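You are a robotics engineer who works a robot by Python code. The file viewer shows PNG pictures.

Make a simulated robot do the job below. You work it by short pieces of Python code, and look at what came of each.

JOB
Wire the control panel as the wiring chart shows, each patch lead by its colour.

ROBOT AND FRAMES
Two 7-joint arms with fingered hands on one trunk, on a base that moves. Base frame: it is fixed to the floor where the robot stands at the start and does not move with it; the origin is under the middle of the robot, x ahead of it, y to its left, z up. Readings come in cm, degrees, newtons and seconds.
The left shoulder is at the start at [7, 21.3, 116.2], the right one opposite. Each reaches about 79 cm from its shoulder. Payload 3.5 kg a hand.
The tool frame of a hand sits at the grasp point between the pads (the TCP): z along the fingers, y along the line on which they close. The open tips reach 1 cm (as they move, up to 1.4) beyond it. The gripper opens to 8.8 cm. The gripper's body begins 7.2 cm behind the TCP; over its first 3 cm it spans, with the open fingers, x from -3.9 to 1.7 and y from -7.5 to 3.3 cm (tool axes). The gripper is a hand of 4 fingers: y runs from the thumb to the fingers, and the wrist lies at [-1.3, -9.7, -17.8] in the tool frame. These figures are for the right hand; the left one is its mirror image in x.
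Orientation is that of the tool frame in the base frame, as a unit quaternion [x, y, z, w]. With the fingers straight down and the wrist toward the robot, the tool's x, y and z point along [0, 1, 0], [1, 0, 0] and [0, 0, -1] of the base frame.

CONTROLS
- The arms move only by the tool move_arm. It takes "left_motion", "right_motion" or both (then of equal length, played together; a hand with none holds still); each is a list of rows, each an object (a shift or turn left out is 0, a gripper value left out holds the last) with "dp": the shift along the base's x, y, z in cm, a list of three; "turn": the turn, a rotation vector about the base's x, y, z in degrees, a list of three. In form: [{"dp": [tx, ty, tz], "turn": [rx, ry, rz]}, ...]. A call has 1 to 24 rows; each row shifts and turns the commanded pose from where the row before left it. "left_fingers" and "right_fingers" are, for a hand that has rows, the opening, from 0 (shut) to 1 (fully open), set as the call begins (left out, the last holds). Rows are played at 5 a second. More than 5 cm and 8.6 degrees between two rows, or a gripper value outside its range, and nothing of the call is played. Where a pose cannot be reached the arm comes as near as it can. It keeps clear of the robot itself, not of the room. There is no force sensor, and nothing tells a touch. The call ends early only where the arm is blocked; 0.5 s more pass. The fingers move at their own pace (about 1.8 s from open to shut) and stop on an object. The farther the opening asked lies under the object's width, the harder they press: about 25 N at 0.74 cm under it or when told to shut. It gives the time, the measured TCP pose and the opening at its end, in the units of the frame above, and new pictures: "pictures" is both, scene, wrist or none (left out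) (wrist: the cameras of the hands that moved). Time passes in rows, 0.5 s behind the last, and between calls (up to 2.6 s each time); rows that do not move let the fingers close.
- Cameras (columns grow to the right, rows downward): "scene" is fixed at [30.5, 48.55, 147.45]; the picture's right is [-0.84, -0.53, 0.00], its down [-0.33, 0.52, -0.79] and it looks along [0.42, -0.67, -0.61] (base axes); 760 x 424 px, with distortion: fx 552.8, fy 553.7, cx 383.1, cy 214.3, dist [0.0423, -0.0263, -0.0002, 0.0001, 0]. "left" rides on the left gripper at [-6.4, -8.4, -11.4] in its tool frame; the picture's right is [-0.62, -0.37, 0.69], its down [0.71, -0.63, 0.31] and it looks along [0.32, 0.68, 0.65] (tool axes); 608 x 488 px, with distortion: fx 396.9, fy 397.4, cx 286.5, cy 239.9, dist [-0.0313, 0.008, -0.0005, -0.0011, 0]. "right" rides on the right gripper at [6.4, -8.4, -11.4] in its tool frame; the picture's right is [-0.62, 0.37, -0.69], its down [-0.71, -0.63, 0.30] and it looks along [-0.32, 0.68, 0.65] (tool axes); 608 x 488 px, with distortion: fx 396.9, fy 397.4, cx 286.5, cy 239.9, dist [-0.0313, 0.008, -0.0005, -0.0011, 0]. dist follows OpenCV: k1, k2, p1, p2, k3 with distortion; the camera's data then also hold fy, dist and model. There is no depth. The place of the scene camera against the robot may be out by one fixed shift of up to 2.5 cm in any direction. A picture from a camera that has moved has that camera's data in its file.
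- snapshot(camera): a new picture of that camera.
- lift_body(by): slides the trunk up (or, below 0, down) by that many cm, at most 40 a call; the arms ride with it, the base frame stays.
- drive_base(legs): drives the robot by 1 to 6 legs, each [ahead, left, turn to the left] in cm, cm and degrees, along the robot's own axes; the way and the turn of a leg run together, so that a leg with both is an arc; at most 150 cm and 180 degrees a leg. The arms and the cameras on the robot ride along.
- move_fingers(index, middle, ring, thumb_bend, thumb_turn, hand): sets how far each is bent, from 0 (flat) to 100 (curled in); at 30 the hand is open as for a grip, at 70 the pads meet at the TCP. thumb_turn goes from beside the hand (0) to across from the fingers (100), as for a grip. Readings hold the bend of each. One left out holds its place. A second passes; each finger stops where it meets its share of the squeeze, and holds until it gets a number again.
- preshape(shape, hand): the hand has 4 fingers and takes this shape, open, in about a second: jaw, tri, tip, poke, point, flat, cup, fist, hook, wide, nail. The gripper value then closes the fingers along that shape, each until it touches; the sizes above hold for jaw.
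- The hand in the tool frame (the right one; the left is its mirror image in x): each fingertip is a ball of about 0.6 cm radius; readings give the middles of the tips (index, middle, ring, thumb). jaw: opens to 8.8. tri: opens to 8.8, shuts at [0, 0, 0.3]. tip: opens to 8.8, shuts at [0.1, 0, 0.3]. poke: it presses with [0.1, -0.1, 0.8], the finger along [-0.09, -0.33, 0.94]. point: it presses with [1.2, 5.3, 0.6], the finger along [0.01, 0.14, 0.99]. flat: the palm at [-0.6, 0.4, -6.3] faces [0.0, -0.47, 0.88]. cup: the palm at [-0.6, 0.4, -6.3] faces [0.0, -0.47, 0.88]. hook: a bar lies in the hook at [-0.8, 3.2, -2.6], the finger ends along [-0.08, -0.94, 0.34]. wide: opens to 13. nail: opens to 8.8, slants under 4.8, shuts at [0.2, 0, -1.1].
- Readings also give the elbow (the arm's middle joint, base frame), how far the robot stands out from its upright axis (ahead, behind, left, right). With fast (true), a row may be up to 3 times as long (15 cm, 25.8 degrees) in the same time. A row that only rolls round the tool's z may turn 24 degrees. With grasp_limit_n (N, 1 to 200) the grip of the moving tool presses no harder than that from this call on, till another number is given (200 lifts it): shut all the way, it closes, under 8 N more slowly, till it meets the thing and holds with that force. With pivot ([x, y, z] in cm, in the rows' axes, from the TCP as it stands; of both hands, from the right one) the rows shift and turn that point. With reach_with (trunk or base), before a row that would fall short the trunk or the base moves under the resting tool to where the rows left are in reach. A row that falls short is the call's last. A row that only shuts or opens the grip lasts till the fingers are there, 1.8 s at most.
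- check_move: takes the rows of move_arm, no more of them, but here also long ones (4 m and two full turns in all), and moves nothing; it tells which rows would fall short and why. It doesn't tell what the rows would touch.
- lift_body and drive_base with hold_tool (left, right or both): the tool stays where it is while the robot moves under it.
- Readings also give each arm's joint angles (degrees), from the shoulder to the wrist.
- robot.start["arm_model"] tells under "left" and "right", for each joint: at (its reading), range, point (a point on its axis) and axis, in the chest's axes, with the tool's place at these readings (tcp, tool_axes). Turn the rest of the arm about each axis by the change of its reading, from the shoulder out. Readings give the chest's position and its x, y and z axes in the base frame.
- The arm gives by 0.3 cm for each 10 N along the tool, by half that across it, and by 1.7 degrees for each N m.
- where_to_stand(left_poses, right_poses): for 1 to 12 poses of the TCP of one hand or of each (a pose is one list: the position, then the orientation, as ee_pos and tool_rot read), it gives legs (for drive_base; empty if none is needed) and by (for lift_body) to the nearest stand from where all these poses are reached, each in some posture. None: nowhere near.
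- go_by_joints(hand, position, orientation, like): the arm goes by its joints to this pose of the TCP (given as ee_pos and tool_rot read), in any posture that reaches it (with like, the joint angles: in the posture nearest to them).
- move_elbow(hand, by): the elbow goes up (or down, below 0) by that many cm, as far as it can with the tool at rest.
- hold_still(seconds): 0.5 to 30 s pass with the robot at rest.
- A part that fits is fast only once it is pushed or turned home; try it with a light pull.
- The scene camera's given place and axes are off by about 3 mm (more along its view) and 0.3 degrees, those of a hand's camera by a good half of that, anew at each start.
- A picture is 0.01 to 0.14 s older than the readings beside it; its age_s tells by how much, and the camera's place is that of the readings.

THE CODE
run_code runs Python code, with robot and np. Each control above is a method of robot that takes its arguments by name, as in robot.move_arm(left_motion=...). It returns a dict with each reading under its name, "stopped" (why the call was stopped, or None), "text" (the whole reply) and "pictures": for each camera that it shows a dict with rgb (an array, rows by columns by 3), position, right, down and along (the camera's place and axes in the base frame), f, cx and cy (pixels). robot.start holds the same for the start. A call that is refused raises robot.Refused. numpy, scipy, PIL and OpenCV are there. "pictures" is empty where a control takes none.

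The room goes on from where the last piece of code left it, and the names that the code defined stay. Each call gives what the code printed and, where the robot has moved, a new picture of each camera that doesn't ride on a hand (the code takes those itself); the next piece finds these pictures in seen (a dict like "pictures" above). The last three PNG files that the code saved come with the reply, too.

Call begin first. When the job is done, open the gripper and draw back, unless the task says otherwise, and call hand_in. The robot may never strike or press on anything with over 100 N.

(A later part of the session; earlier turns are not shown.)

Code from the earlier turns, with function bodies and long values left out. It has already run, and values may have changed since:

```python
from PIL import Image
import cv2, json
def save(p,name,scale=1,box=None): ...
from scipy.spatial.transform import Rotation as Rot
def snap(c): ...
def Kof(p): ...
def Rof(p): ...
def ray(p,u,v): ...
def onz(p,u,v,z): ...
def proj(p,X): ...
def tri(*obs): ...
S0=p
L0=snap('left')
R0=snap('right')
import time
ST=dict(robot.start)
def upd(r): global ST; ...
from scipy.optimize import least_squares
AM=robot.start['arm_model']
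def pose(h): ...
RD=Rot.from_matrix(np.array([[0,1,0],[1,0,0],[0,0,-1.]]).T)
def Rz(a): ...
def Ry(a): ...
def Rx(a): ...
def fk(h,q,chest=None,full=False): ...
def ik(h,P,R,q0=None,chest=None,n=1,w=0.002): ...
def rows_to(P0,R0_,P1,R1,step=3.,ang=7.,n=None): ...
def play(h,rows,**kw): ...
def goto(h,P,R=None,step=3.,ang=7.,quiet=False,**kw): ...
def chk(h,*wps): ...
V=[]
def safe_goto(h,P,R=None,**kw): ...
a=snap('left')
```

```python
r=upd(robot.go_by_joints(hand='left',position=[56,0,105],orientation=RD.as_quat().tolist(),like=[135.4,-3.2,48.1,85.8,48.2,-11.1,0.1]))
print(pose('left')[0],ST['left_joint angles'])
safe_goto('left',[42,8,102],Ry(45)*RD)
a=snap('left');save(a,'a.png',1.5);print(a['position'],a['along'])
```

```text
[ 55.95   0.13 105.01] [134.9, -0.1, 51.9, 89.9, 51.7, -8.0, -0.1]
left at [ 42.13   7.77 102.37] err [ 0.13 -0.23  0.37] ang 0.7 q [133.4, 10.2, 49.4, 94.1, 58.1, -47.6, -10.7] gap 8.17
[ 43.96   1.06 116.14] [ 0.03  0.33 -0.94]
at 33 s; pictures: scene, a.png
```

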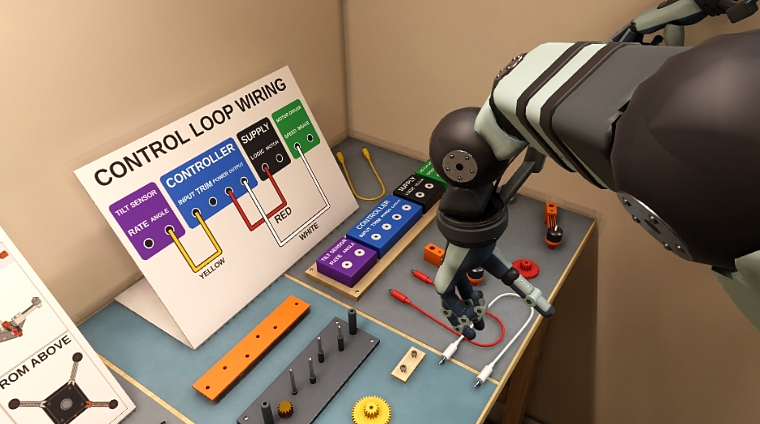

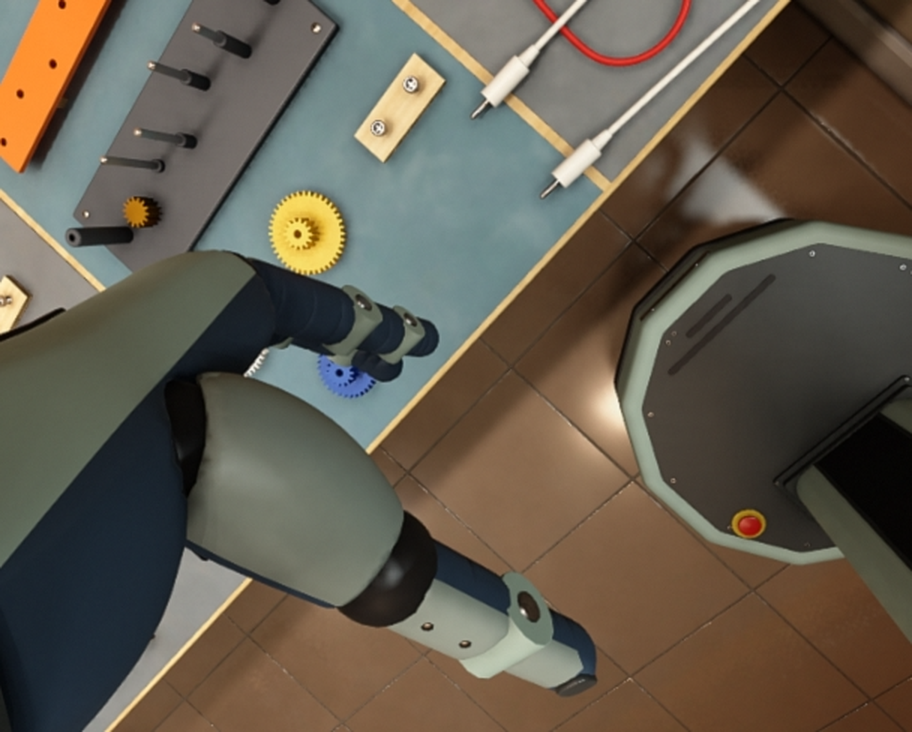

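```python
VA=a
safe_goto('left',[44,-6,100],Ry(35)*RD)
VB=snap('left');save(VB,'a.png',2);print(VB['position'],VB['along'])
safe_goto('left',[36,10,104],Ry(75)*RD)
a=snap('left');save(a,'b.png',1.5);print(a['position'],a['along'])
VC=a
```

```text
left at [43.78 -5.88 99.68] err [-0.22  0.12 -0.32] ang 0.7 q [127.7, -8.8, 55.9, 81.1, 54.5, -40.9, 2.2] gap 8.17
[ 43.47 -12.39 113.76] [ 0.18  0.32 -0.93]
left at [ 36.18  10.26 103.85] err [ 0.18  0.26 -0.15] ang 0.1 q [131.0, 2.4, 34.1, 87.5, 56.8, -80.1, -23.1] gap 8.17
[ 45.     3.68 114.7 ] [-0.45  0.33 -0.83]
at 40 s; pictures: scene, a.png, b.png
```

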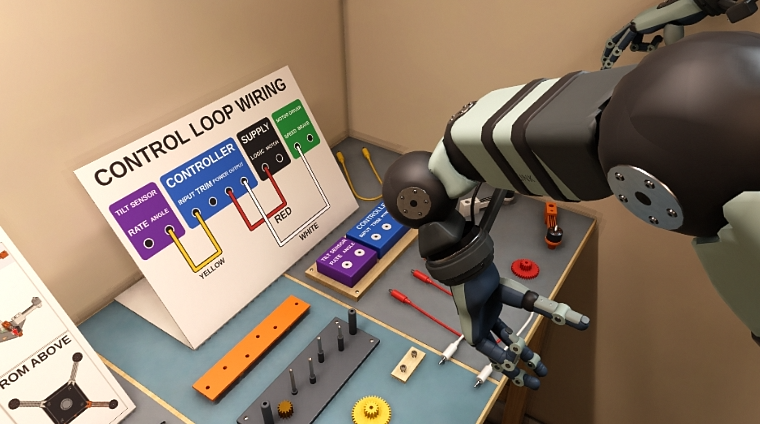

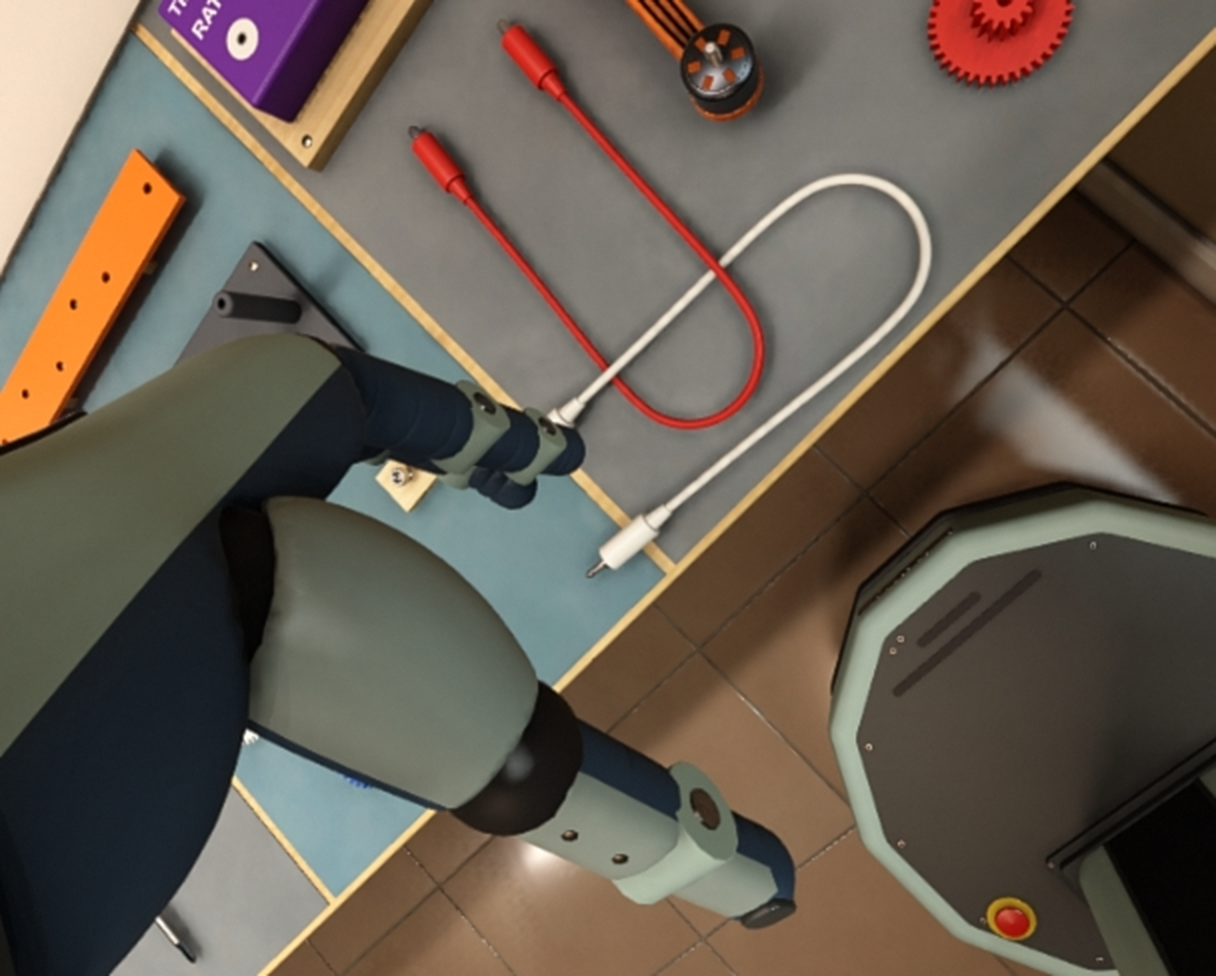

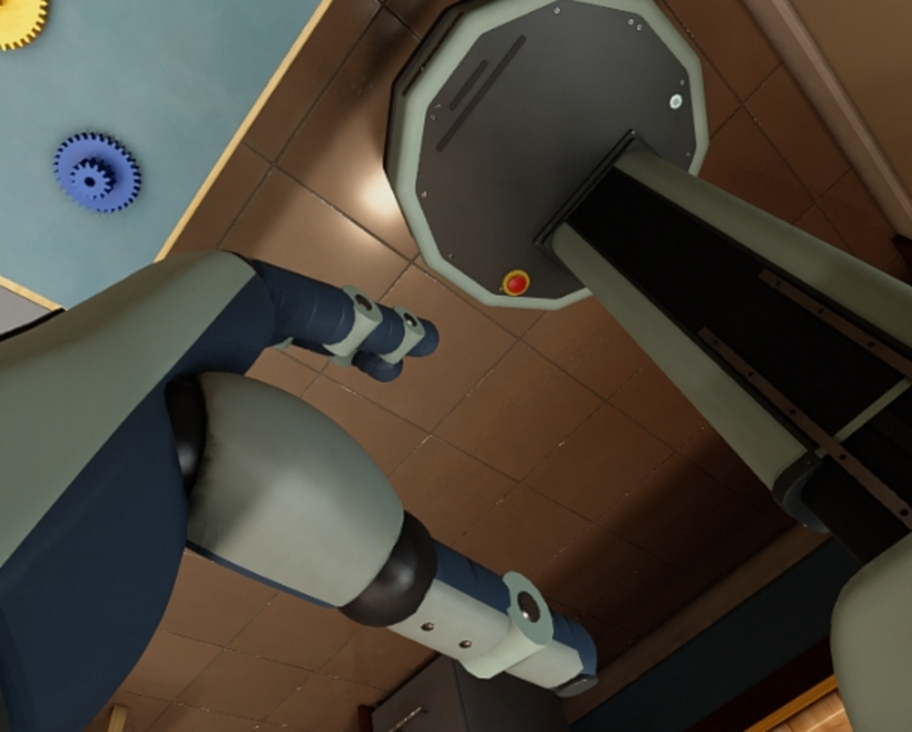

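```python
def T2(*o):  # (pic,u,v,scale)
    X,e=tri(*[(p,(u+.5)/s-.5,(v+.5)/s-.5) for p,u,v,s in o]); return X,e
def Z2(p,u,v,s,z): return onz(p,(u+.5)/s-.5,(v+.5)/s-.5,z)
print('column base corner',T2((VB,1047,863,2),(VA,777,483,1.5),(VC,535,241,1.5)))
print('estop',T2((VB,1012,920,2),(VA,749,524,1.5),(VC,516,283,1.5)))
print('table edge mark',T2((VB,672,577,2),(VA,609,194,1.5)))
print('whiteB tip',T2((VB,588,575,2),(VA,542,197,1.5)))
print('whiteA tip',T2((L0,814,658,1.5),(VA,473,117,1.5)))
print('screw',T2((VB,307,141,2),(V[0],767,578,2),(V[1],666,729,2),(L0,656,351,1.5)))
print('rate',T2((VB,241,38,2),(V[0],720,470,2),(V[1],622,626,2),(L0,628,282,1.5)))
print('red1 tip',T2((VB,411,128,2),(V[0],901,590,2),(V[1],786,757,2)))
print('red2 tip',T2((VB,502,20,2),(V[0],1048,487,2),(V[1],918,673,2)))
print('red1 boot end',T2((VB,468,202,2),(V[0],972,700,2),(V[1],838,873,2)))
print('red2 boot end',T2((VB,560,96,2),(V[0],1143,596,2),(V[1],993,797,2)))
print('wall base',Z2(VC,760,40,1.5,0),Z2(VC,890,240,1.5,0),Z2(VB,1090,205,2,0))
# socket centres by ellipse fit
def sock(p,u,v,r=22):
    im=np.asarray(p['rgb']).astype(float); g=im.min(2)
    x0,y0=max(0,int(u-r)),max(0,int(v-r)); sub=g[y0:int(v+r)+1,x0:int(u+r)+1]
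    up=cv2.resize(sub,None,fx=6,fy=6,interpolation=cv2.INTER_CUBIC)
    hi=np.percentile(up,97); lo=np.percentile(up,35)
    m=(up>(hi+lo)/2).astype(np.uint8)
    cs,_=cv2.findContours(m,cv2.RETR_EXTERNAL,cv2.CHAIN_APPROX_NONE)
    cs=[c for c in cs if len(c)>30 and cv2.pointPolygonTest(c,((u-x0)*6.,(v-y0)*6.),True)>-6]
    c=max(cs,key=cv2.contourArea); (a,b),(w,h),t=cv2.fitEllipse(c)
    return (a+.5)/6-.5+x0,(b+.5)/6-.5+y0,w/6,h/6
obs={'rate':[(V[0],360,235),(V[1],311,313),(L0,419,188),(VB,120,19)],
'angle':[(V[0],392,202),(V[1],340,285),(L0,447,160)],
'input':[(V[0],440,153),(V[1],384,242),(L0,489,117),(R0,94,37)],
'trim':[(V[0],475,117),(V[1],416,210),(L0,519,86),(R0,114,60)],
'power':[(V[0],513,77),(V[1],450,176),(L0,551,53),(R0,133,83)],
'output':[(V[0],554,35),(V[1],487,139),(L0,585,18),(R0,153,105)],
'logic':[(V[1],547,80),(R0,179,136)],
'motor':[(V[1],593,33),(R0,197,157)]}
for k,o in obs.items():
    e=[(p,)+sock(p,u,v) for p,u,v in o]
    X,er=tri(*[x[:3] for x in e])
    print(k,X,er,'dia',[round(x[4]*((X-x[0]['position'])@x[0]['along'])/397,2) for x in e])
```

```text
column base corner (array([-4.16, 10.96, 25.69]), array([0.11, 0.13, 0.2 ]))
estop (array([-7.5 , 18.63, 24.2 ]), array([0.26, 0.22, 0.11]))
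table edge mark (array([43.59, -0.8 , 79.58]), array([0.05, 0.05]))
whiteB tip (array([46.36,  1.72, 80.31]), array([0.05, 0.05]))
whiteA tip (array([52.08,  0.91, 81.35]), array([0.03, 0.03]))
screw (array([69.98, -4.04, 81.42]), array([0.16, 0.07, 0.01, 0.11]))
rate (array([73.32, -6.08, 84.24]), array([0.17, 0.08, 0.02, 0.09]))
red1 tip (array([65.94, -7.82, 81.09]), array([0.09, 0.13, 0.06]))
red2 tip (array([ 65.16, -13.78,  81.09]), array([0.15, 0.17, 0.03]))
red1 boot end (array([61.71, -7.05, 80.76]), array([0.07, 0.14, 0.1 ]))
red2 boot end (array([ 60.77, -13.07,  81.18]), array([0.09, 0.13, 0.08]))
wall base [-26.48 -42.92   0.  ] [-93.02 -40.77   0.  ] [ 39.12 -45.39  -0.  ]
rate [73.32 -6.09 84.18] [0.06 0.03 0.1  0.16] dia [np.float64(1.73), np.float64(1.74), np.float64(1.79), np.float64(1.81)]
angle [73.39 -9.6  83.94] [0.02 0.01 0.03] dia [np.float64(1.77), np.float64(1.74), np.float64(1.85)]
input [ 73.16 -14.58  83.93] [0.1  0.11 0.13 0.33] dia [np.float64(1.87), np.float64(1.75), np.float64(1.97), np.float64(2.11)]
trim [ 73.05 -17.98  83.98] [0.09 0.12 0.13 0.32] dia [np.float64(1.95), np.float64(1.78), np.float64(2.04), np.float64(2.04)]
power [ 72.93 -21.37  84.04] [0.09 0.13 0.13 0.32] dia [np.float64(2.04), np.float64(1.84), np.float64(2.13), np.float64(1.98)]
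output [ 72.83 -24.75  84.08] [0.08 0.13 0.13 0.31] dia [np.float64(2.16), np.float64(1.93), np.float64(2.24), np.float64(1.96)]
logic [ 72.6  -29.69  84.12] [0.21 0.21] dia [np.float64(2.05), np.float64(1.87)]
motor [ 72.57 -33.25  84.08] [0.21 0.21] dia [np.float64(2.08), np.float64(1.87)]
at 40 s; pictures: none, as the robot has not moved
```

```python
safe_goto('left',[36,14,108],RD)
safe_goto('right',[38,-24,110],RD)
print(ST['stands out'],ST['right_elbow'])
r=upd(robot.drive_base(legs=[[15,0,0]]))
print(r['text'])
sc=r['pictures']['scene'];print(sc['position'],sc['along'])
a=snap('right');save(a,'a.png',2)
b=snap('left');save(b,'b.png',2)
```

```text
NOT MOVED: left hand would fall short: row 4 (row 4: joint 4 at its end (1 is at the shoulder); short by 0.3 cm and 3.0 degrees; the last pose is in reach with the trunk moved by -5.0 cm; with reach_with the robot looks for a place from which the rows are in reach)
left fingertips at the last pose, as now bent (base frame): [[40.6, 13.1, 107.7], [41.0, 14.6, 107.8], [35.4, 15.8, 112.7], [31.0, 13.7, 108.0]]
NOT MOVED: right hand would fall short: row 3, 4 (row 3: the arm would meet the robot's body; short by 2.6 cm and 0.0 degrees; another posture of the arm reaches the last pose; with reach_with the robot looks for a place from which the rows are in reach)
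right fingertips at the last pose, as now bent (base frame): [[42.8, -23.1, 109.9], [42.9, -24.5, 109.8], [37.3, -25.9, 114.7], [32.9, -23.8, 110.0]]
[56.8, 26.5, 27.8, 43.7] [20.32, -18.44, 142.97]
time_s: 44.6
left_ee_pos: [51.13, 10.16, 103.68]
left_tool_rot: [0.562, 0.56, -0.43, -0.431]
left_finger_gap: 8.17
left_shape: tri
left_bend: [33.0, 30.0, 95.0, 33.0, 97.0]
left_fingertips: [[-0.71, 4.6, 0.41], [0.81, 5.01, 0.42], [2.07, -0.55, -4.63], [0.02, -4.96, 0.1]]
left_joint angles: [131.0, 2.3, 34.1, 87.4, 56.8, -80.1, -23.2]
left_elbow: [45.58, 20.96, 133.73]
right_ee_pos: [56.34, -38.01, 112.5]
right_tool_rot: [0.707, 0.707, -0.002, -0.003]
right_finger_gap: 8.63
right_shape: tri
right_bend: [31.0, 30.0, 95.0, 30.0, 97.0]
right_fingertips: [[0.68, 4.86, 0.18], [-0.71, 4.96, 0.3], [-2.1, -0.57, -4.64], [-0.03, -5.04, 0.16]]
right_joint angles: [156.1, -10.7, -65.9, 119.5, -60.4, -16.4, -16.9]
right_elbow: [34.7, -18.42, 142.81]
trunk travel left (down, up): [-72.5, 11.5]
robot x, y, heading: [14.58, -0.02, -0.1]
stands out: [57.0, 26.5, 27.7, 43.7]
chest position: [15.21, -0.1, 116.08]
chest axes: [[1.0, -0.0016, -0.0046], [0.0016, 1.0, 0.0008], [0.0046, -0.0008, 1.0]]
[ 30.5   48.55 147.45] [ 0.42 -0.67 -0.61]
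at 45 s; pictures: scene, a.png, b.png
```

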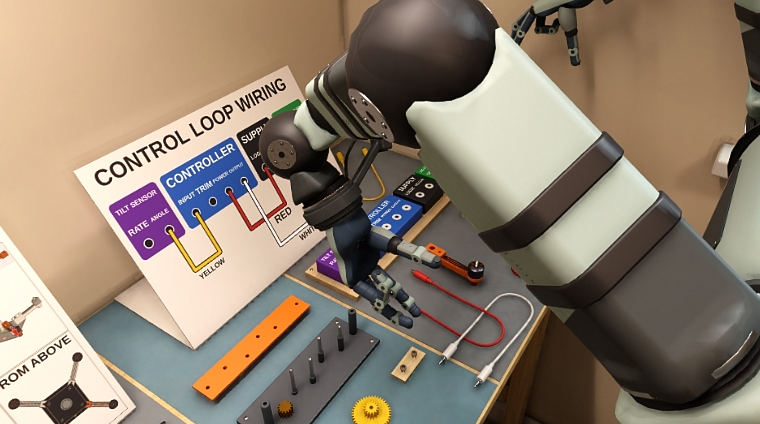

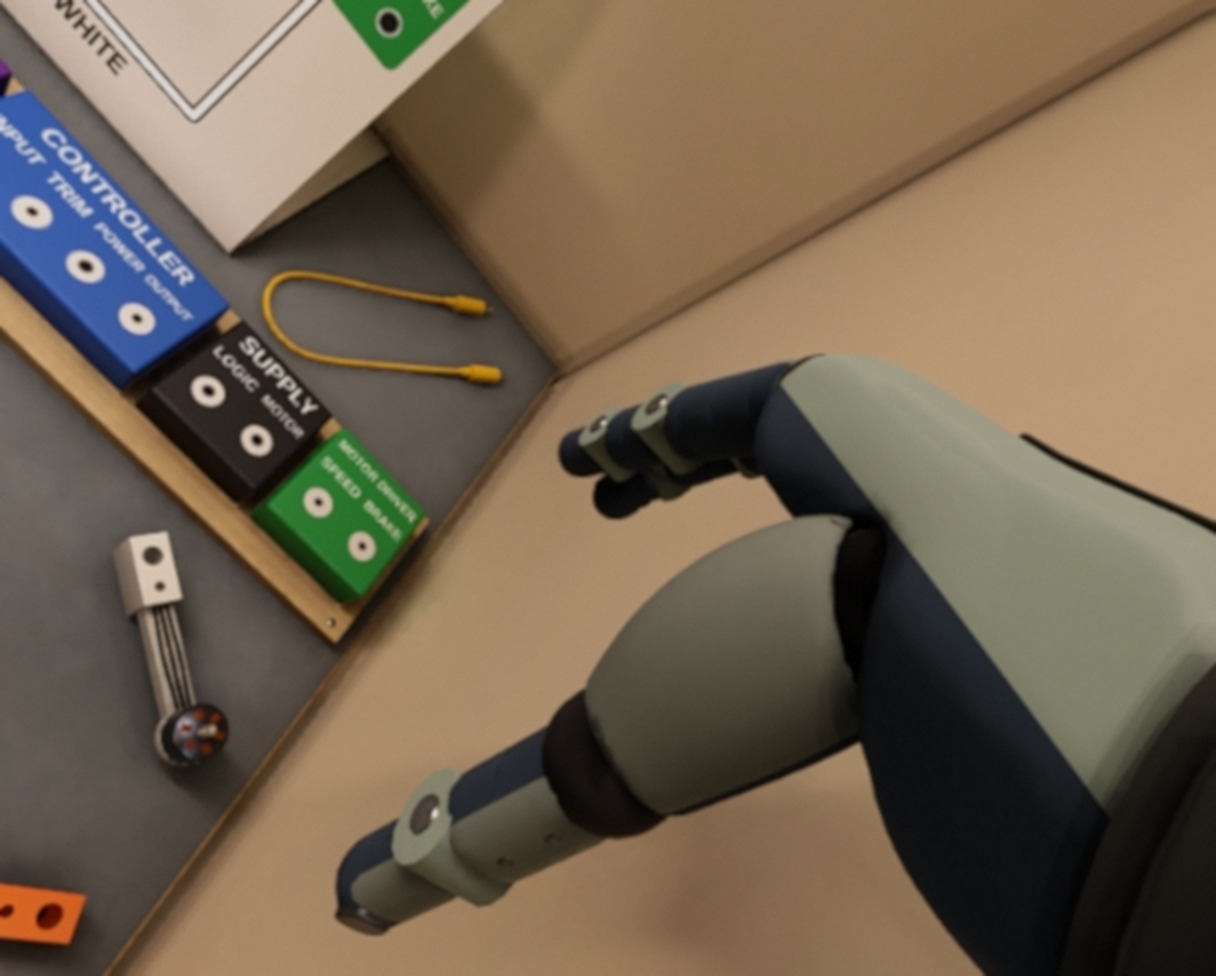

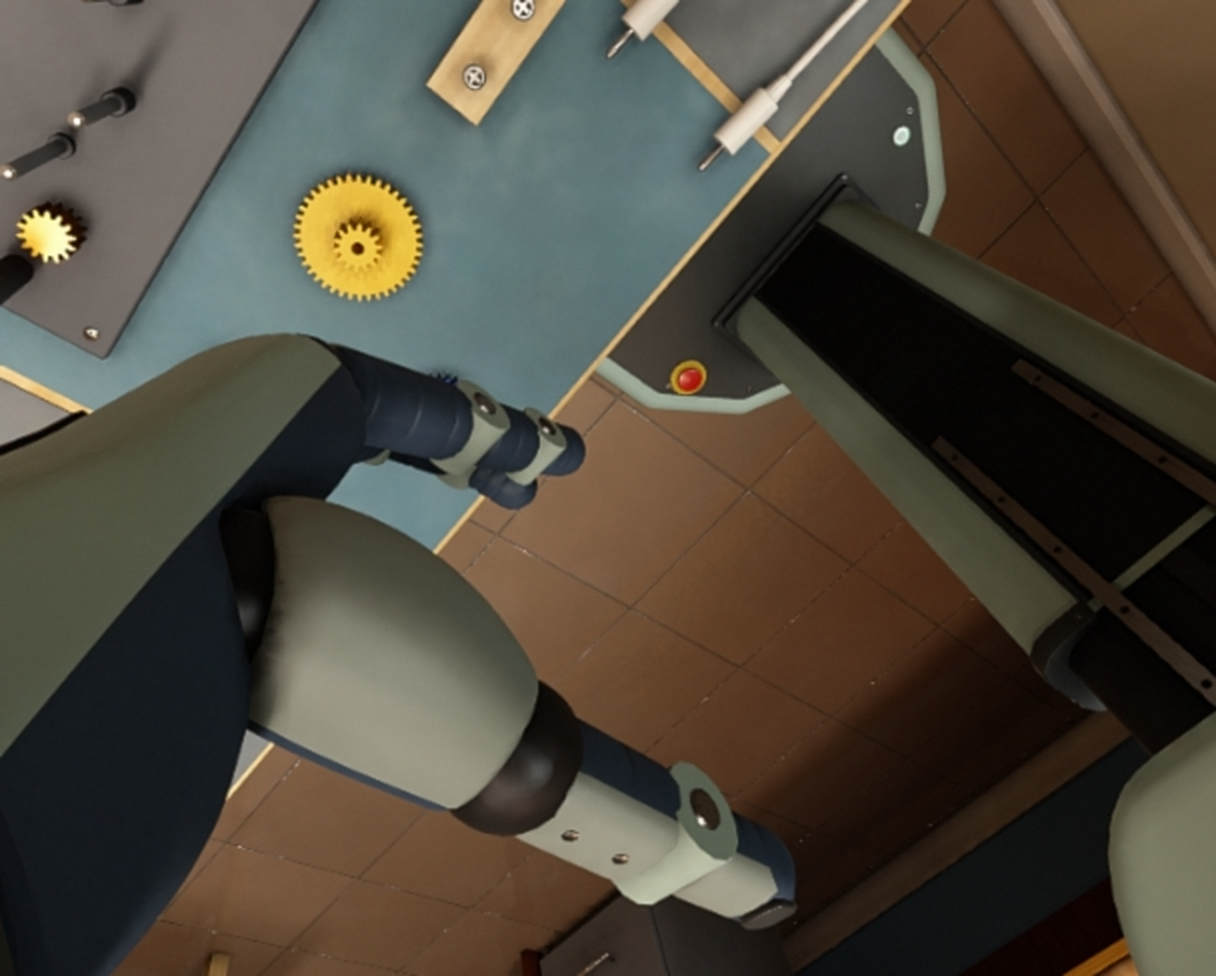

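```python
class NoReach(Exception): pass
def safe_goto(h,P,R=None,**kw):
    P0,R0_=pose(h)
    if R is None: R=R0_
    rows=rows_to(P0,R0_,P,R,n=6)
    t=robot.check_move(**{h+'_motion':rows})['text']
    if not t.startswith('every row is in reach'):
        raise NoReach(t)
    return goto(h,P,R,**kw)
DN=np.array([0,0,-1.])
def hz(a): return np.array([np.cos(np.radians(a)),np.sin(np.radians(a)),0])
def Rgrip(pin,side,al,s):
    c,sn=np.cos(np.radians(al)),np.sin(np.radians(al))
    z=c*pin+sn*side; x=s*(sn*pin-c*side); return Rot.from_matrix(np.stack([x,np.cross(z,x),z],1))
def Rpick(phi,al=55,s=1): return Rgrip(hz(phi),DN,al,s)
def Rins(psi,al=55,s=1): return Rgrip(DN,hz(psi),al,s)
def chest_at(x,y,hd,z=116.1): return (np.array([x,y,z])+0.4*hz(hd),Rz(hd).as_matrix())
def best(h,P,R,chest=None,n=8):
    rg=np.array(AM[h]['range']); res=[]
    for e,q in ik(h,np.array(P,float),R,chest=chest,n=n,w=0.0005):
        if e<0.1:
            _,_,pts=fk(h,q,chest,True); res.append((min((q-rg[:,0]).min(),(rg[:,1]-q).min()),q,pts))
    res.sort(key=lambda x:-x[0]); return res
def show(h,name,P,R,chest=None,n=8,k=1):
    res=best(h,P,R,chest,n)
    if not res: print('  ',name,'none');return
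    for m,q,pts in res[:k]: print('  ',name,'margin %.0f'%m,q.round(0),'elbow',pts[3].round(0),'wrist',pts[5].round(0))
t=time.time()
for base in [(15,0,0),(25,-5,-15),(20,-5,-35)]:
    ch=chest_at(*base); print(base)
    show('left','whiteB',[46,-1,81],Rpick(85),ch)
    show('left','red2',[63,-13,81],Rpick(-10),ch)
    show('left','speed-45',[72.3,-38,87],Rins(-45),ch)
    show('left','logic-45',[72.6,-30,87],Rins(-45),ch)
    show('left','power-45',[73,-21,87],Rins(-45),ch)
    show('left','angle-45',[73,-10,87],Rins(-45),ch)
    show('right','yellowA',[95,-36.5,81],Rpick(-37,55,-1),ch)
    show('right','angle+45',[73,-10,87],Rins(45,55,-1),ch)
    show('right','logic+45',[73,-30,87],Rins(45,55,-1),ch)
print(time.time()-t)
```

```text
(15, 0, 0)
   whiteB none
   red2 margin 31 [  83.    8.   64.   91.   14.   19. -132.] elbow [ 51.  23. 111.] wrist [56. -2. 96.]
   speed-45 none
   logic-45 none
   power-45 margin 6 [ 61. -17.  86.  57.  -3.  71. -23.] elbow [ 46.  10. 103.] wrist [ 55. -17.  96.]
   angle-45 margin 30 [ 62.   7.  85.  84.  -5.  76. -24.] elbow [ 48.  22. 102.] wrist [55. -6. 96.]
   yellowA none
   angle+45 margin 37 [106.  15.  30. 107.  17.  60.  50.] elbow [ 51. -27. 122.] wrist [ 55. -14.  96.]
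   logic+45 margin 41 [111.  45.   8. 103. -30.  38.   5.] elbow [ 43. -42. 121.] wrist [ 55. -34.  96.]
(25, -5, -15)
   whiteB none
   red2 margin 17 [ 108.   -3.   12.  127.  -36.   51. -116.] elbow [ 65.   4. 123.] wrist [56. -2. 96.]
   speed-45 none
   logic-45 margin 17 [60. -4. 84. 83.  3. 98. -8.] elbow [ 60.   3. 101.] wrist [ 55. -26.  96.]
   power-45 margin 13 [ 62.  13.  79. 104.   0. 102.  -6.] elbow [ 63.  11. 102.] wrist [ 55. -17.  96.]
   angle-45 margin 14 [ 70.  32.  68. 122.   1. 101.   3.] elbow [ 65.  20. 106.] wrist [55. -6. 96.]
   yellowA none
   angle+45 margin 32 [ 73.  18.  63. 112. -19.  76. -24.] elbow [ 51. -41. 107.] wrist [ 55. -14.  96.]
   logic+45 margin 28 [104.  31.  18. 116. -34.  51.  -6.] elbow [ 47. -48. 120.] wrist [ 55. -34.  96.]
(20, -5, -35)
   whiteB none
   red2 margin 11 [ 105.   27.   -2.  133.  -55.   47. -141.] elbow [ 67.   4. 120.] wrist [56. -2. 96.]
   speed-45 margin 17 [60.  8. 94. 77.  2. 98. -9.] elbow [ 60.  -5. 101.] wrist [ 55. -34.  96.]
   logic-45 margin 12 [ 59.  23.  89.  97.  -4. 103. -10.] elbow [ 63.   2. 102.] wrist [ 55. -26.  96.]
   power-45 margin 11 [ 63.  39.  79. 114.  -9. 104.  -6.] elbow [ 65.   9. 104.] wrist [ 55. -17.  96.]
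   angle-45 margin 14 [ 83.  54.  47. 130. -11.  99.   8.] elbow [ 66.  16. 112.] wrist [55. -6. 96.]
   yellowA none
   angle+45 margin 19 [ 55.  -4.  87.  83.  -5.  54. -44.] elbow [ 36. -36.  99.] wrist [ 55. -14.  96.]
   logic+45 margin 40 [ 80.  17.  66.  87.  -0.  32. -15.] elbow [ 33. -48. 110.] wrist [ 55. -34.  96.]
20.344436645507812
at 45 s; pictures: none, as the robot has not moved
```

```python
R1=a
print('wall line',Z2(R1,555,375,2,80),Z2(R1,330,680,2,80),Z2(R1,118,975,2,80),Z2(R1,375,135,2,80))
print('chart corner',T2((R1,231,252,2),(V[0],922,71,2),(V[1],830,227,2),(S0,716,415,2)))
print('chart bl',T2((L0,389,428,1.5),(S0,389,698,2)), 'tl',T2((L0,102,224,1.5),(S0,147,343,2)))
o,d=ray(S0,287,65); print('chart tr',o+d*(107.5-o[2])/d[2])
for n,(u,v) in dict(y1tip=(492,310),y1front=(486,308),y1back=(448,301),y2front=(501,376),y2back=(462,371),apex=(266,295)).items(): print(n,Z2(R1,u,v,2,80.7))
for k,(u,v) in dict(trim=(32,212),power=(86,266),output=(137,318),logic=(208,391),motor=(256,440),speed=(318,502),brake=(362,546)).items():
    e=sock(R1,u/2,v/2,14); print(k,onz(R1,e[0],e[1],84.05))
print('scene offset check', proj(S0,[73.16,-14.58,83.95]), (376,236.5))
def rod(a,t):
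    K=np.array([[0,-a[2],a[1]],[a[2],0,-a[0]],[-a[1],a[0],0]]); return np.eye(3)+np.sin(t)*K+(1-np.cos(t))*K@K
MOD={h:dict(ax=np.array(AM[h]['axis'])/np.linalg.norm(AM[h]['axis'],axis=1)[:,None],pt=np.array(AM[h]['point']),at=np.array(AM[h]['at']),tcp=np.array(AM[h]['tcp']),T=Rot.from_matrix(np.array(AM[h]['tool_axes']).T).as_matrix(),rg=np.array(AM[h]['range'])) for h in ['left','right']}
def curchest(): return (np.array(ST['chest position']),np.array(ST['chest axes']).T)
def fkj(h,q,ch):
    m=MOD[h];R=ch[1].copy();t=ch[0].copy();pts=[];axs=[]
    for i in range(7):
        pts.append(R@m['pt'][i]+t);axs.append(R@m['ax'][i])
        Ri=rod(m['ax'][i],np.radians(q[i]-m['at'][i]));t=t+R@(m['pt'][i]-Ri@m['pt'][i]);R=R@Ri
    P=R@m['tcp']+t;pts=np.array(pts);axs=np.array(axs)
    J=np.vstack([np.cross(axs,P-pts).T,20*axs.T])
    return P,R@m['T'],pts,J
def ik2(h,P,R,q,ch,it=60,mid=0.0):
    rg=MOD[h]['rg'];q=np.clip(np.array(q,float),rg[:,0]+1,rg[:,1]-1);Rm=R.as_matrix()
    for k in range(it):
        p,T,pts,J=fkj(h,q,ch)
        e=np.r_[P-p,20*Rot.from_matrix(Rm@T.T).as_rotvec()]
        if np.linalg.norm(e)<0.02 and (mid==0 or k>it//2): break
        Ji=J.T@np.linalg.inv(J@J.T+1.0*np.eye(6));dq=np.degrees(Ji@e)
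        if mid and k<it//2:
            u=(q-rg.mean(1))/((rg[:,1]-rg[:,0])/2); dq+=(np.eye(7)-np.linalg.pinv(J)@J)@(-mid*u**3)
        dq*=min(1,20/max(1e-6,np.abs(dq).max()));q=np.clip(q+dq,rg[:,0]+1,rg[:,1]-1)
    return np.linalg.norm(e),q,pts
def best(h,P,R,chest=None,n=12):
    ch=chest or curchest();rg=MOD[h]['rg'];rs=np.random.RandomState(1);res=[]
    for k in range(n):
        q0=ST[h+'_joint angles'] if k==0 else rs.uniform(rg[:,0]*.7+rg[:,1]*.3*0,rg[:,1]*.8)
        e,q,pts=ik2(h,np.array(P,float),R,q0,ch,it=50,mid=15)
        if e<0.1: res.append((min((q-rg[:,0]).min(),(rg[:,1]-q).min()),q,pts))
    res.sort(key=lambda x:-x[0]);return res
t=time.time()
for base in [(20,10,0),(30,5,0),(28,8,-20)]:
    ch=chest_at(*base); print(base)
    show('right','red2',[63,-13,81],Rpick(-10,55,-1),ch)
    show('right','whiteB',[46,-1,81],Rpick(85,55,-1),ch)
    show('right','yellowA',[95,-36.5,81],Rpick(-37,55,-1),ch)
    show('right','yellowtop',[95,-36.5,81],Rpick(-37,90,-1),ch)
    show('right','angle+45',[73,-10,87],Rins(45,55,-1),ch)
    show('right','logic+45',[73,-30,87],Rins(45,55,-1),ch)
    show('right','speed+15',[72.3,-38,87],Rins(15,55,-1),ch)
print(time.time()-t)
```

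```text
wall line [100.58 -46.6   80.  ] [ 66.93 -46.22  80.  ] [ 50.22 -46.23  80.  ] [102.44 -22.55  80.  ]
chart corner (array([ 82.75, -23.97,  80.92]), array([0.16, 0.21, 0.17, 0.35]))
chart bl (array([83.77, 18.01, 80.65]), array([0.44, 0.44])) tl (array([ 99.09,  17.68, 106.59]), array([0.14, 0.14]))
chart tr [ 96.74 -23.5  107.5 ]
y1tip [ 98.85 -38.65  80.7 ]
y1front [ 98.43 -38.18  80.7 ]
y1back [ 95.47 -35.65  80.7 ]
y2front [ 94.47 -42.71  80.7 ]
y2back [ 91.51 -40.08  80.7 ]
apex [ 82.66 -27.36  80.7 ]
trim [ 72.79 -18.09  84.05]
power [ 72.73 -21.45  84.05]
output [ 72.67 -24.82  84.05]
logic [ 72.58 -29.77  84.05]
motor [ 72.52 -33.34  84.05]
speed [ 72.44 -38.09  84.05]
brake [ 72.38 -41.65  84.05]
scene offset check [370.41 236.13] (376, 236.5)
(20, 10, 0)
   red2 margin 24 [ 113.   32.  -11.  120.  -50.   18. -139.] elbow [ 51. -27. 123.] wrist [ 52. -21.  96.]
   whiteB margin 19 [ 90.  48.  56. 119.  42. -30. 153.] elbow [ 49. -31. 115.] wrist [ 55. -11.  96.]
   yellowA none
   yellowtop none
   angle+45 margin 26 [110.  27.   4. 118. -36.  61.  11.] elbow [ 53. -24. 123.] wrist [ 55. -14.  96.]
   logic+45 margin 43 [118.  63.  -2. 101. -36.  21.  -8.] elbow [ 40. -38. 120.] wrist [ 55. -34.  96.]
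   speed+15 margin 40 [117.  36. -20. 104. -21.  53.  47.] elbow [ 49. -29. 125.] wrist [ 55. -33.  96.]
(30, 5, 0)
   red2 none
   whiteB margin 8 [ 49.  49.  98. 136.  65.  -6. 161.] elbow [ 54. -36. 102.] wrist [ 55. -11.  96.]
   yellowA margin 56 [  96.   39.   16.   58.  -21.   -7. -100.] elbow [ 61. -34. 116.] wrist [ 82. -39.  96.]
   yellowtop none
   angle+45 margin 9 [  22.   50.   97.  135.  -75.   53. -102.] elbow [ 45. -37.  97.] wrist [ 55. -14.  96.]
   logic+45 margin 21 [127.  70. -21. 123. -53.  28. -32.] elbow [ 46. -44. 120.] wrist [ 55. -34.  96.]
   speed+15 margin 19 [125.  79. -13. 125. -55.  55. -30.] elbow [ 43. -45. 117.] wrist [ 55. -33.  96.]
(28, 8, -20)
   red2 margin 20 [ 108.   18.    6.  124.  -40.   22. -141.] elbow [ 50. -32. 122.] wrist [ 52. -21.  96.]
   whiteB margin 16 [ 84.  25.  63. 119.  46. -27. 156.] elbow [ 50. -33. 112.] wrist [ 55. -11.  96.]
   yellowA none
   yellowtop none
   angle+45 margin 24 [101.  16.  25. 120. -29.  64.  -0.] elbow [ 52. -31. 119.] wrist [ 55. -14.  96.]
   logic+45 margin 39 [109.  38.   7. 105. -40.  29.  -6.] elbow [ 43. -39. 121.] wrist [ 55. -34.  96.]
   speed+15 margin 35 [113.  27.   2. 109. -16.  56.  35.] elbow [ 46. -36. 124.] wrist [ 55. -33.  96.]
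4.092694044113159
at 45 s; pictures: none, as the robot has not moved
```

```python
CAM={'left':np.array([-6.4,-8.4,-11.4]),'right':np.array([6.4,-8.4,-11.4])}
def spheres(h,q,ch):
    P,T,pts,_=fkj(h,q,ch); s=1 if h=='right' else -1
    return {'upper':((pts[1]+pts[3])/2,7),'elbow':(pts[3],7),'fore':((pts[3]+pts[4])/2,6),'j5':(pts[4],5),'wrist':(pts[5],5),'cuff':(pts[6],4.5),
            'cam':(P+T@CAM[h],3),'palm':(P+T@np.array([-1*s,-1,-8]),3.5),'tcp':(P,0.8)}
nch=np.array([-25.9,1.0,15.3]);nch/=np.linalg.norm(nch)
def obst(X):
    d={'wall':X[1]+46.2,'back':100.5-X[0],'table':np.hypot(max(0,43.5-X[0]),max(0,X[2]-80))}
    u=np.array([15.3,0,25.9])/30.08; w=X-np.array([83.2,-3,80.7]); a=w@u; b=w@nch
    d['chart']=np.sqrt(b*b+max(0,a-31)**2+max(0,abs(w[1])-21.2)**2)
    d['panel']=np.sqrt(max(0,abs(X[0]-73.5)-4.5)**2+max(0,abs(X[1]+24)-21)**2+max(0,X[2]-84)**2)
    return d
def clearance(h,q=None,ch=None,skip=('tcp',)):
    q=ST[h+'_joint angles'] if q is None else q; ch=ch or curchest(); out=[]
    for n,(X,r) in spheres(h,q,ch).items():
        if n in skip: continue
        for k,v in obst(X).items(): out.append((round(v-r,1),n,k))
    return sorted(out)[:2]
def mv(h,P,R=None,step=3.,ang=7.,chunk=4,quiet=False,check=True,**kw):
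    P0,R0_=pose(h); P=np.array(P,float)
    if R is None: R=R0_
    if check:
        t=robot.check_move(**{h+'_motion':rows_to(P0,R0_,P,R,n=8)})['text']
        if not t.startswith('every row is in reach'): raise NoReach(t)
    rows=rows_to(P0,R0_,P,R,step,ang); c0=clearance(h)[0][0]
    for i in range(0,len(rows),chunk):
        r=play(h,rows[i:i+chunk],**kw)
        c=clearance(h)
        if r.get('stopped') or 'out of reach' in r['text']: raise NoReach(r['text'])
        if c[0][0]<2.0 and c[0][0]<c0-0.2 and c[0][1] not in('cam','palm'): raise NoReach('clearance '+str(c))
        c0=c[0][0]
    P1,R1_=pose(h)
    if not quiet: print(h,P1,'err',P1-P,'%.1f'%np.degrees((R1_*R.inv()).magnitude()),'q',np.round(ST[h+'_joint angles']),'elb',np.round(ST[h+'_elbow']),'gap',ST[h+'_finger_gap'],clearance(h))
    return r
def drive_to(x,y,hd,**kw):
    x0,y0,h0=ST['robot x, y, heading']; d=Rz(-h0).apply([x-x0,y-y0,0]); legs=[]
    if np.hypot(d[0],d[1])>0.3: legs.append([d[0],d[1],0])
    if abs(hd-h0)>0.5: legs.append([0,0,hd-h0])
    r=upd(robot.drive_base(legs=legs,**kw)); print('base',ST['robot x, y, heading'],clearance('left'),clearance('right')); return r
drive_to(18,10,0)
upd(robot.preshape(shape='tip',hand='right'))
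mv('right',[64,-18,102],Rins(45,55,-1),fingers=0.16)
mv('left',[60,14,100],Rz(-30)*RD)
b=snap('left');save(b,'b.png',2)
a=snap('right');save(a,'a.png',2)
```

```text
base [17.81, 9.81, -0.0] [(np.float64(23.4), 'palm', 'table'), (np.float64(26.7), 'wrist', 'back')] [(np.float64(12.3), 'wrist', 'wall'), (np.float64(12.7), 'cuff', 'wall')]
right [ 64.04 -18.27 102.19] err [ 0.04 -0.27  0.19] 0.3 q [142.  14. -41. 144. -69.  41.   2.] elb [ 44. -20. 137.] gap 1.36 [(np.float64(14.7), 'j5', 'wall'), (np.float64(16.7), 'fore', 'wall')]
left [59.81 13.68 99.88] err [-0.19 -0.32 -0.12] 0.2 q [140.  22.  52. 132.  38.  12. -15.] elb [ 45.  40. 136.] gap 8.17 [(np.float64(24.7), 'palm', 'table'), (np.float64(28.3), 'palm', 'panel')]
at 59 s; pictures: scene, b.png, a.png
```

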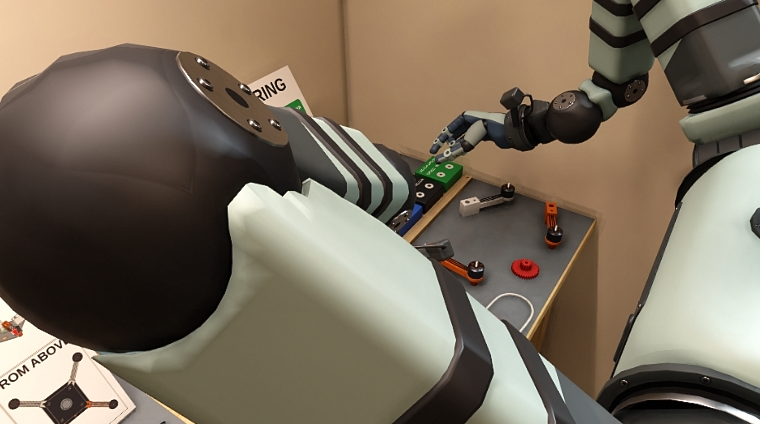

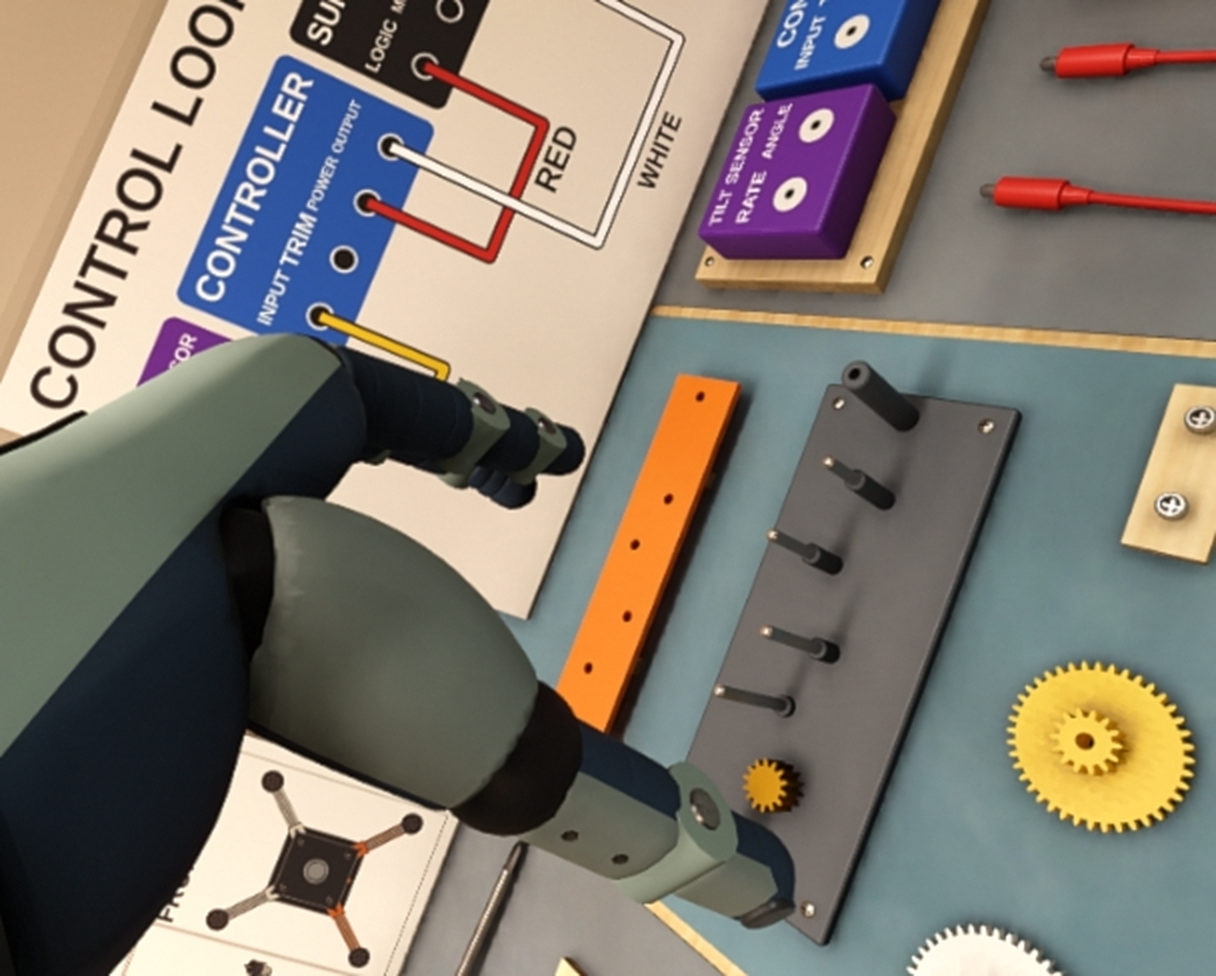

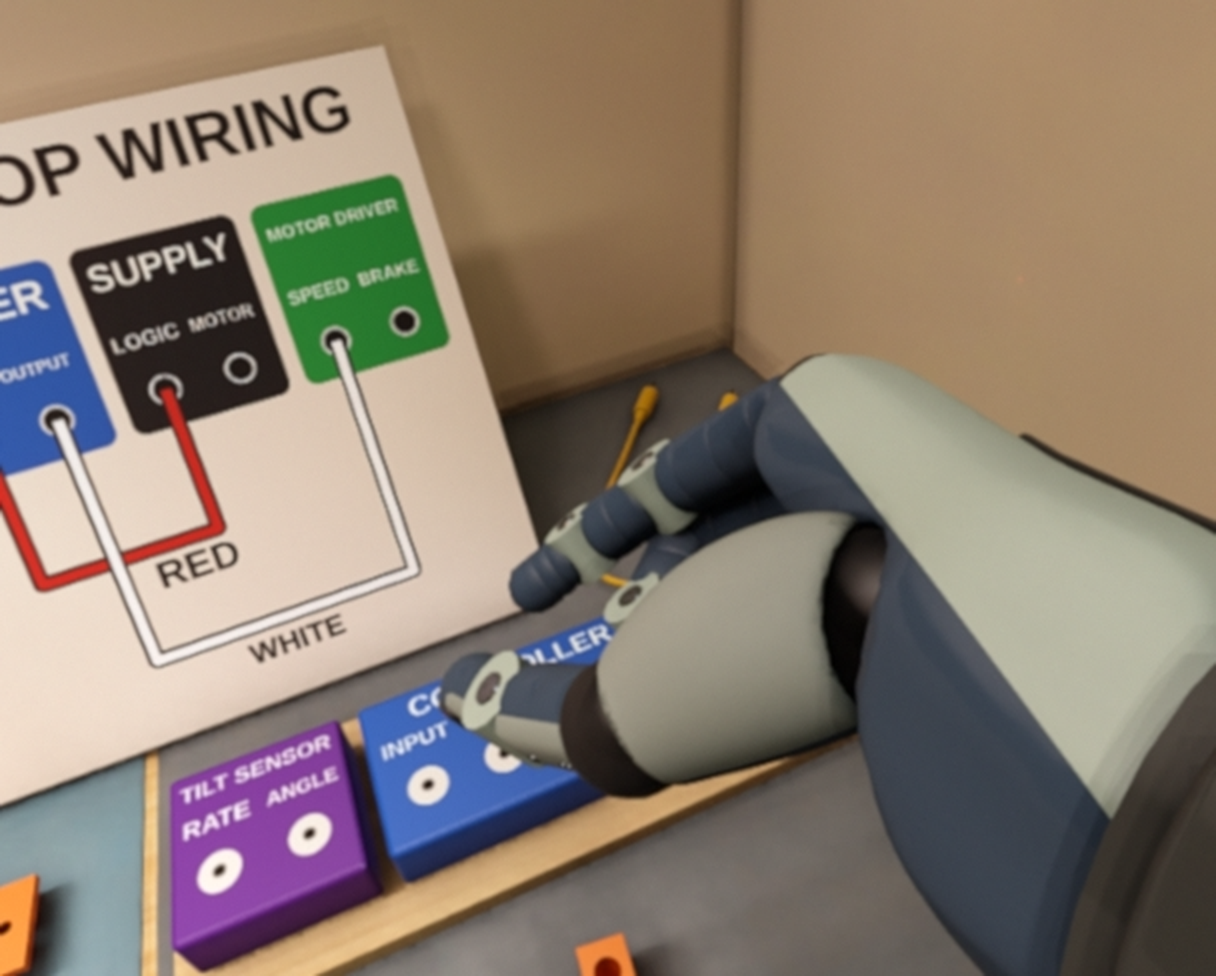

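```python
_ob=obst
def obst(X):
    d=_ob(X); d['scenecam']=np.linalg.norm(X-np.array([30.5,48.55,147.45]))-4; return d
def clearance(h,q=None,ch=None,skip=('tcp',)):
    q=ST[h+'_joint angles'] if q is None else q; ch=ch or curchest(); out=[]
    for n,(X,r) in spheres(h,q,ch).items():
        if n in skip: continue
        for k,v in obst(X).items(): out.append((round(float(v-r),1),n,k))
    return sorted(out)[:2]
DS=[('left',V[0]),('left',V[1]),('left',L0),('left',VB),('right',R0),('right',R1),('left',b),('right',a),('scene',S0)]
def rec(h):
    upd(robot.hold_still(seconds=0.5)); p=snap(h); DS.append((h,p)); return p
mv('left',[58,14,102],Rz(-10)*RD)
for P,R in [([68,-28,96],Rins(40,55,-1)),([70,-32,98],Rins(15,50,-1)),([72,-30,98],Rins(45,25,-1)),([70,-30,98],Rz(30)*RD),([74,-22,97],Rz(70)*Ry(12)*RD),([64,-26,97],Rz(10)*RD)]:
    try: mv('right',P,R); rec('right')
    except NoReach as e: print('skip',str(e)[:200])
def sheet(ps,name,cols=3,sc=1):
    ims=[np.asarray(p['rgb'] if isinstance(p,dict) else p) for p in ps]; H=max(i.shape[0] for i in ims);W=max(i.shape[1] for i in ims)
    rows=(len(ims)+cols-1)//cols; im=np.zeros((rows*H,min(cols,len(ims))*W,3),np.uint8)
    for k,i in enumerate(ims): im[k//cols*H:k//cols*H+i.shape[0],k%cols*W:k%cols*W+i.shape[1]]=i
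    if sc!=1: im=cv2.resize(im,None,fx=sc,fy=sc,interpolation=cv2.INTER_CUBIC)
    Image.fromarray(im).save(name)
sheet([p for h,p in DS[9:]],'a.png')
```

```text
left [ 58.21  14.13 102.05] err [0.21 0.13 0.05] 0.3 q [147.  12.  57. 135.  51.   7.  18.] elb [ 42.  35. 140.] gap 8.17 [(8.6, 'elbow', 'scenecam'), (14.1, 'upper', 'scenecam')]
right [ 67.96 -27.96  95.66] err [-0.04  0.04 -0.34] 0.1 q [128.  24. -40. 120. -66.  40.  12.] elb [ 47. -25. 130.] gap 1.36 [(7.2, 'j5', 'wall'), (10.4, 'fore', 'wall')]
right [ 69.95 -31.77  98.46] err [-0.05  0.23  0.46] 0.4 q [135.   2. -32. 124. -10.  45.  76.] elb [ 48. -14. 135.] gap 1.36 [(10.1, 'palm', 'wall'), (13.2, 'cuff', 'wall')]
right [ 71.73 -29.74  98.15] err [-0.27  0.26  0.15] 0.3 q [136.   2. -40. 111. -31.  15.  36.] elb [ 47. -14. 136.] gap 1.36 [(10.5, 'palm', 'wall'), (11.5, 'cuff', 'wall')]
right [ 70.2  -30.2   97.96] err [ 0.2  -0.2  -0.04] 0.3 q [127.  14. -50.  86. -67.  -9. -33.] elb [ 48. -21. 132.] gap 1.36 [(3.1, 'j5', 'wall'), (5.1, 'wrist', 'wall')]
right [ 73.98 -21.89  96.96] err [-0.02  0.11 -0.04] 0.3 q [119.  13. -33.  59. -70. -38. -41.] elb [ 51. -20. 128.] gap 1.36 [(9.5, 'j5', 'wall'), (13.6, 'wrist', 'wall')]
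right [ 63.85 -25.94  97.16] err [-0.15  0.06  0.16] 0.4 q [139.   2. -48. 119. -52.   6. -32.] elb [ 46. -14. 137.] gap 1.36 [(11.5, 'j5', 'wall'), (12.5, 'wrist', 'wall')]
at 85 s; pictures: scene, a.png
```

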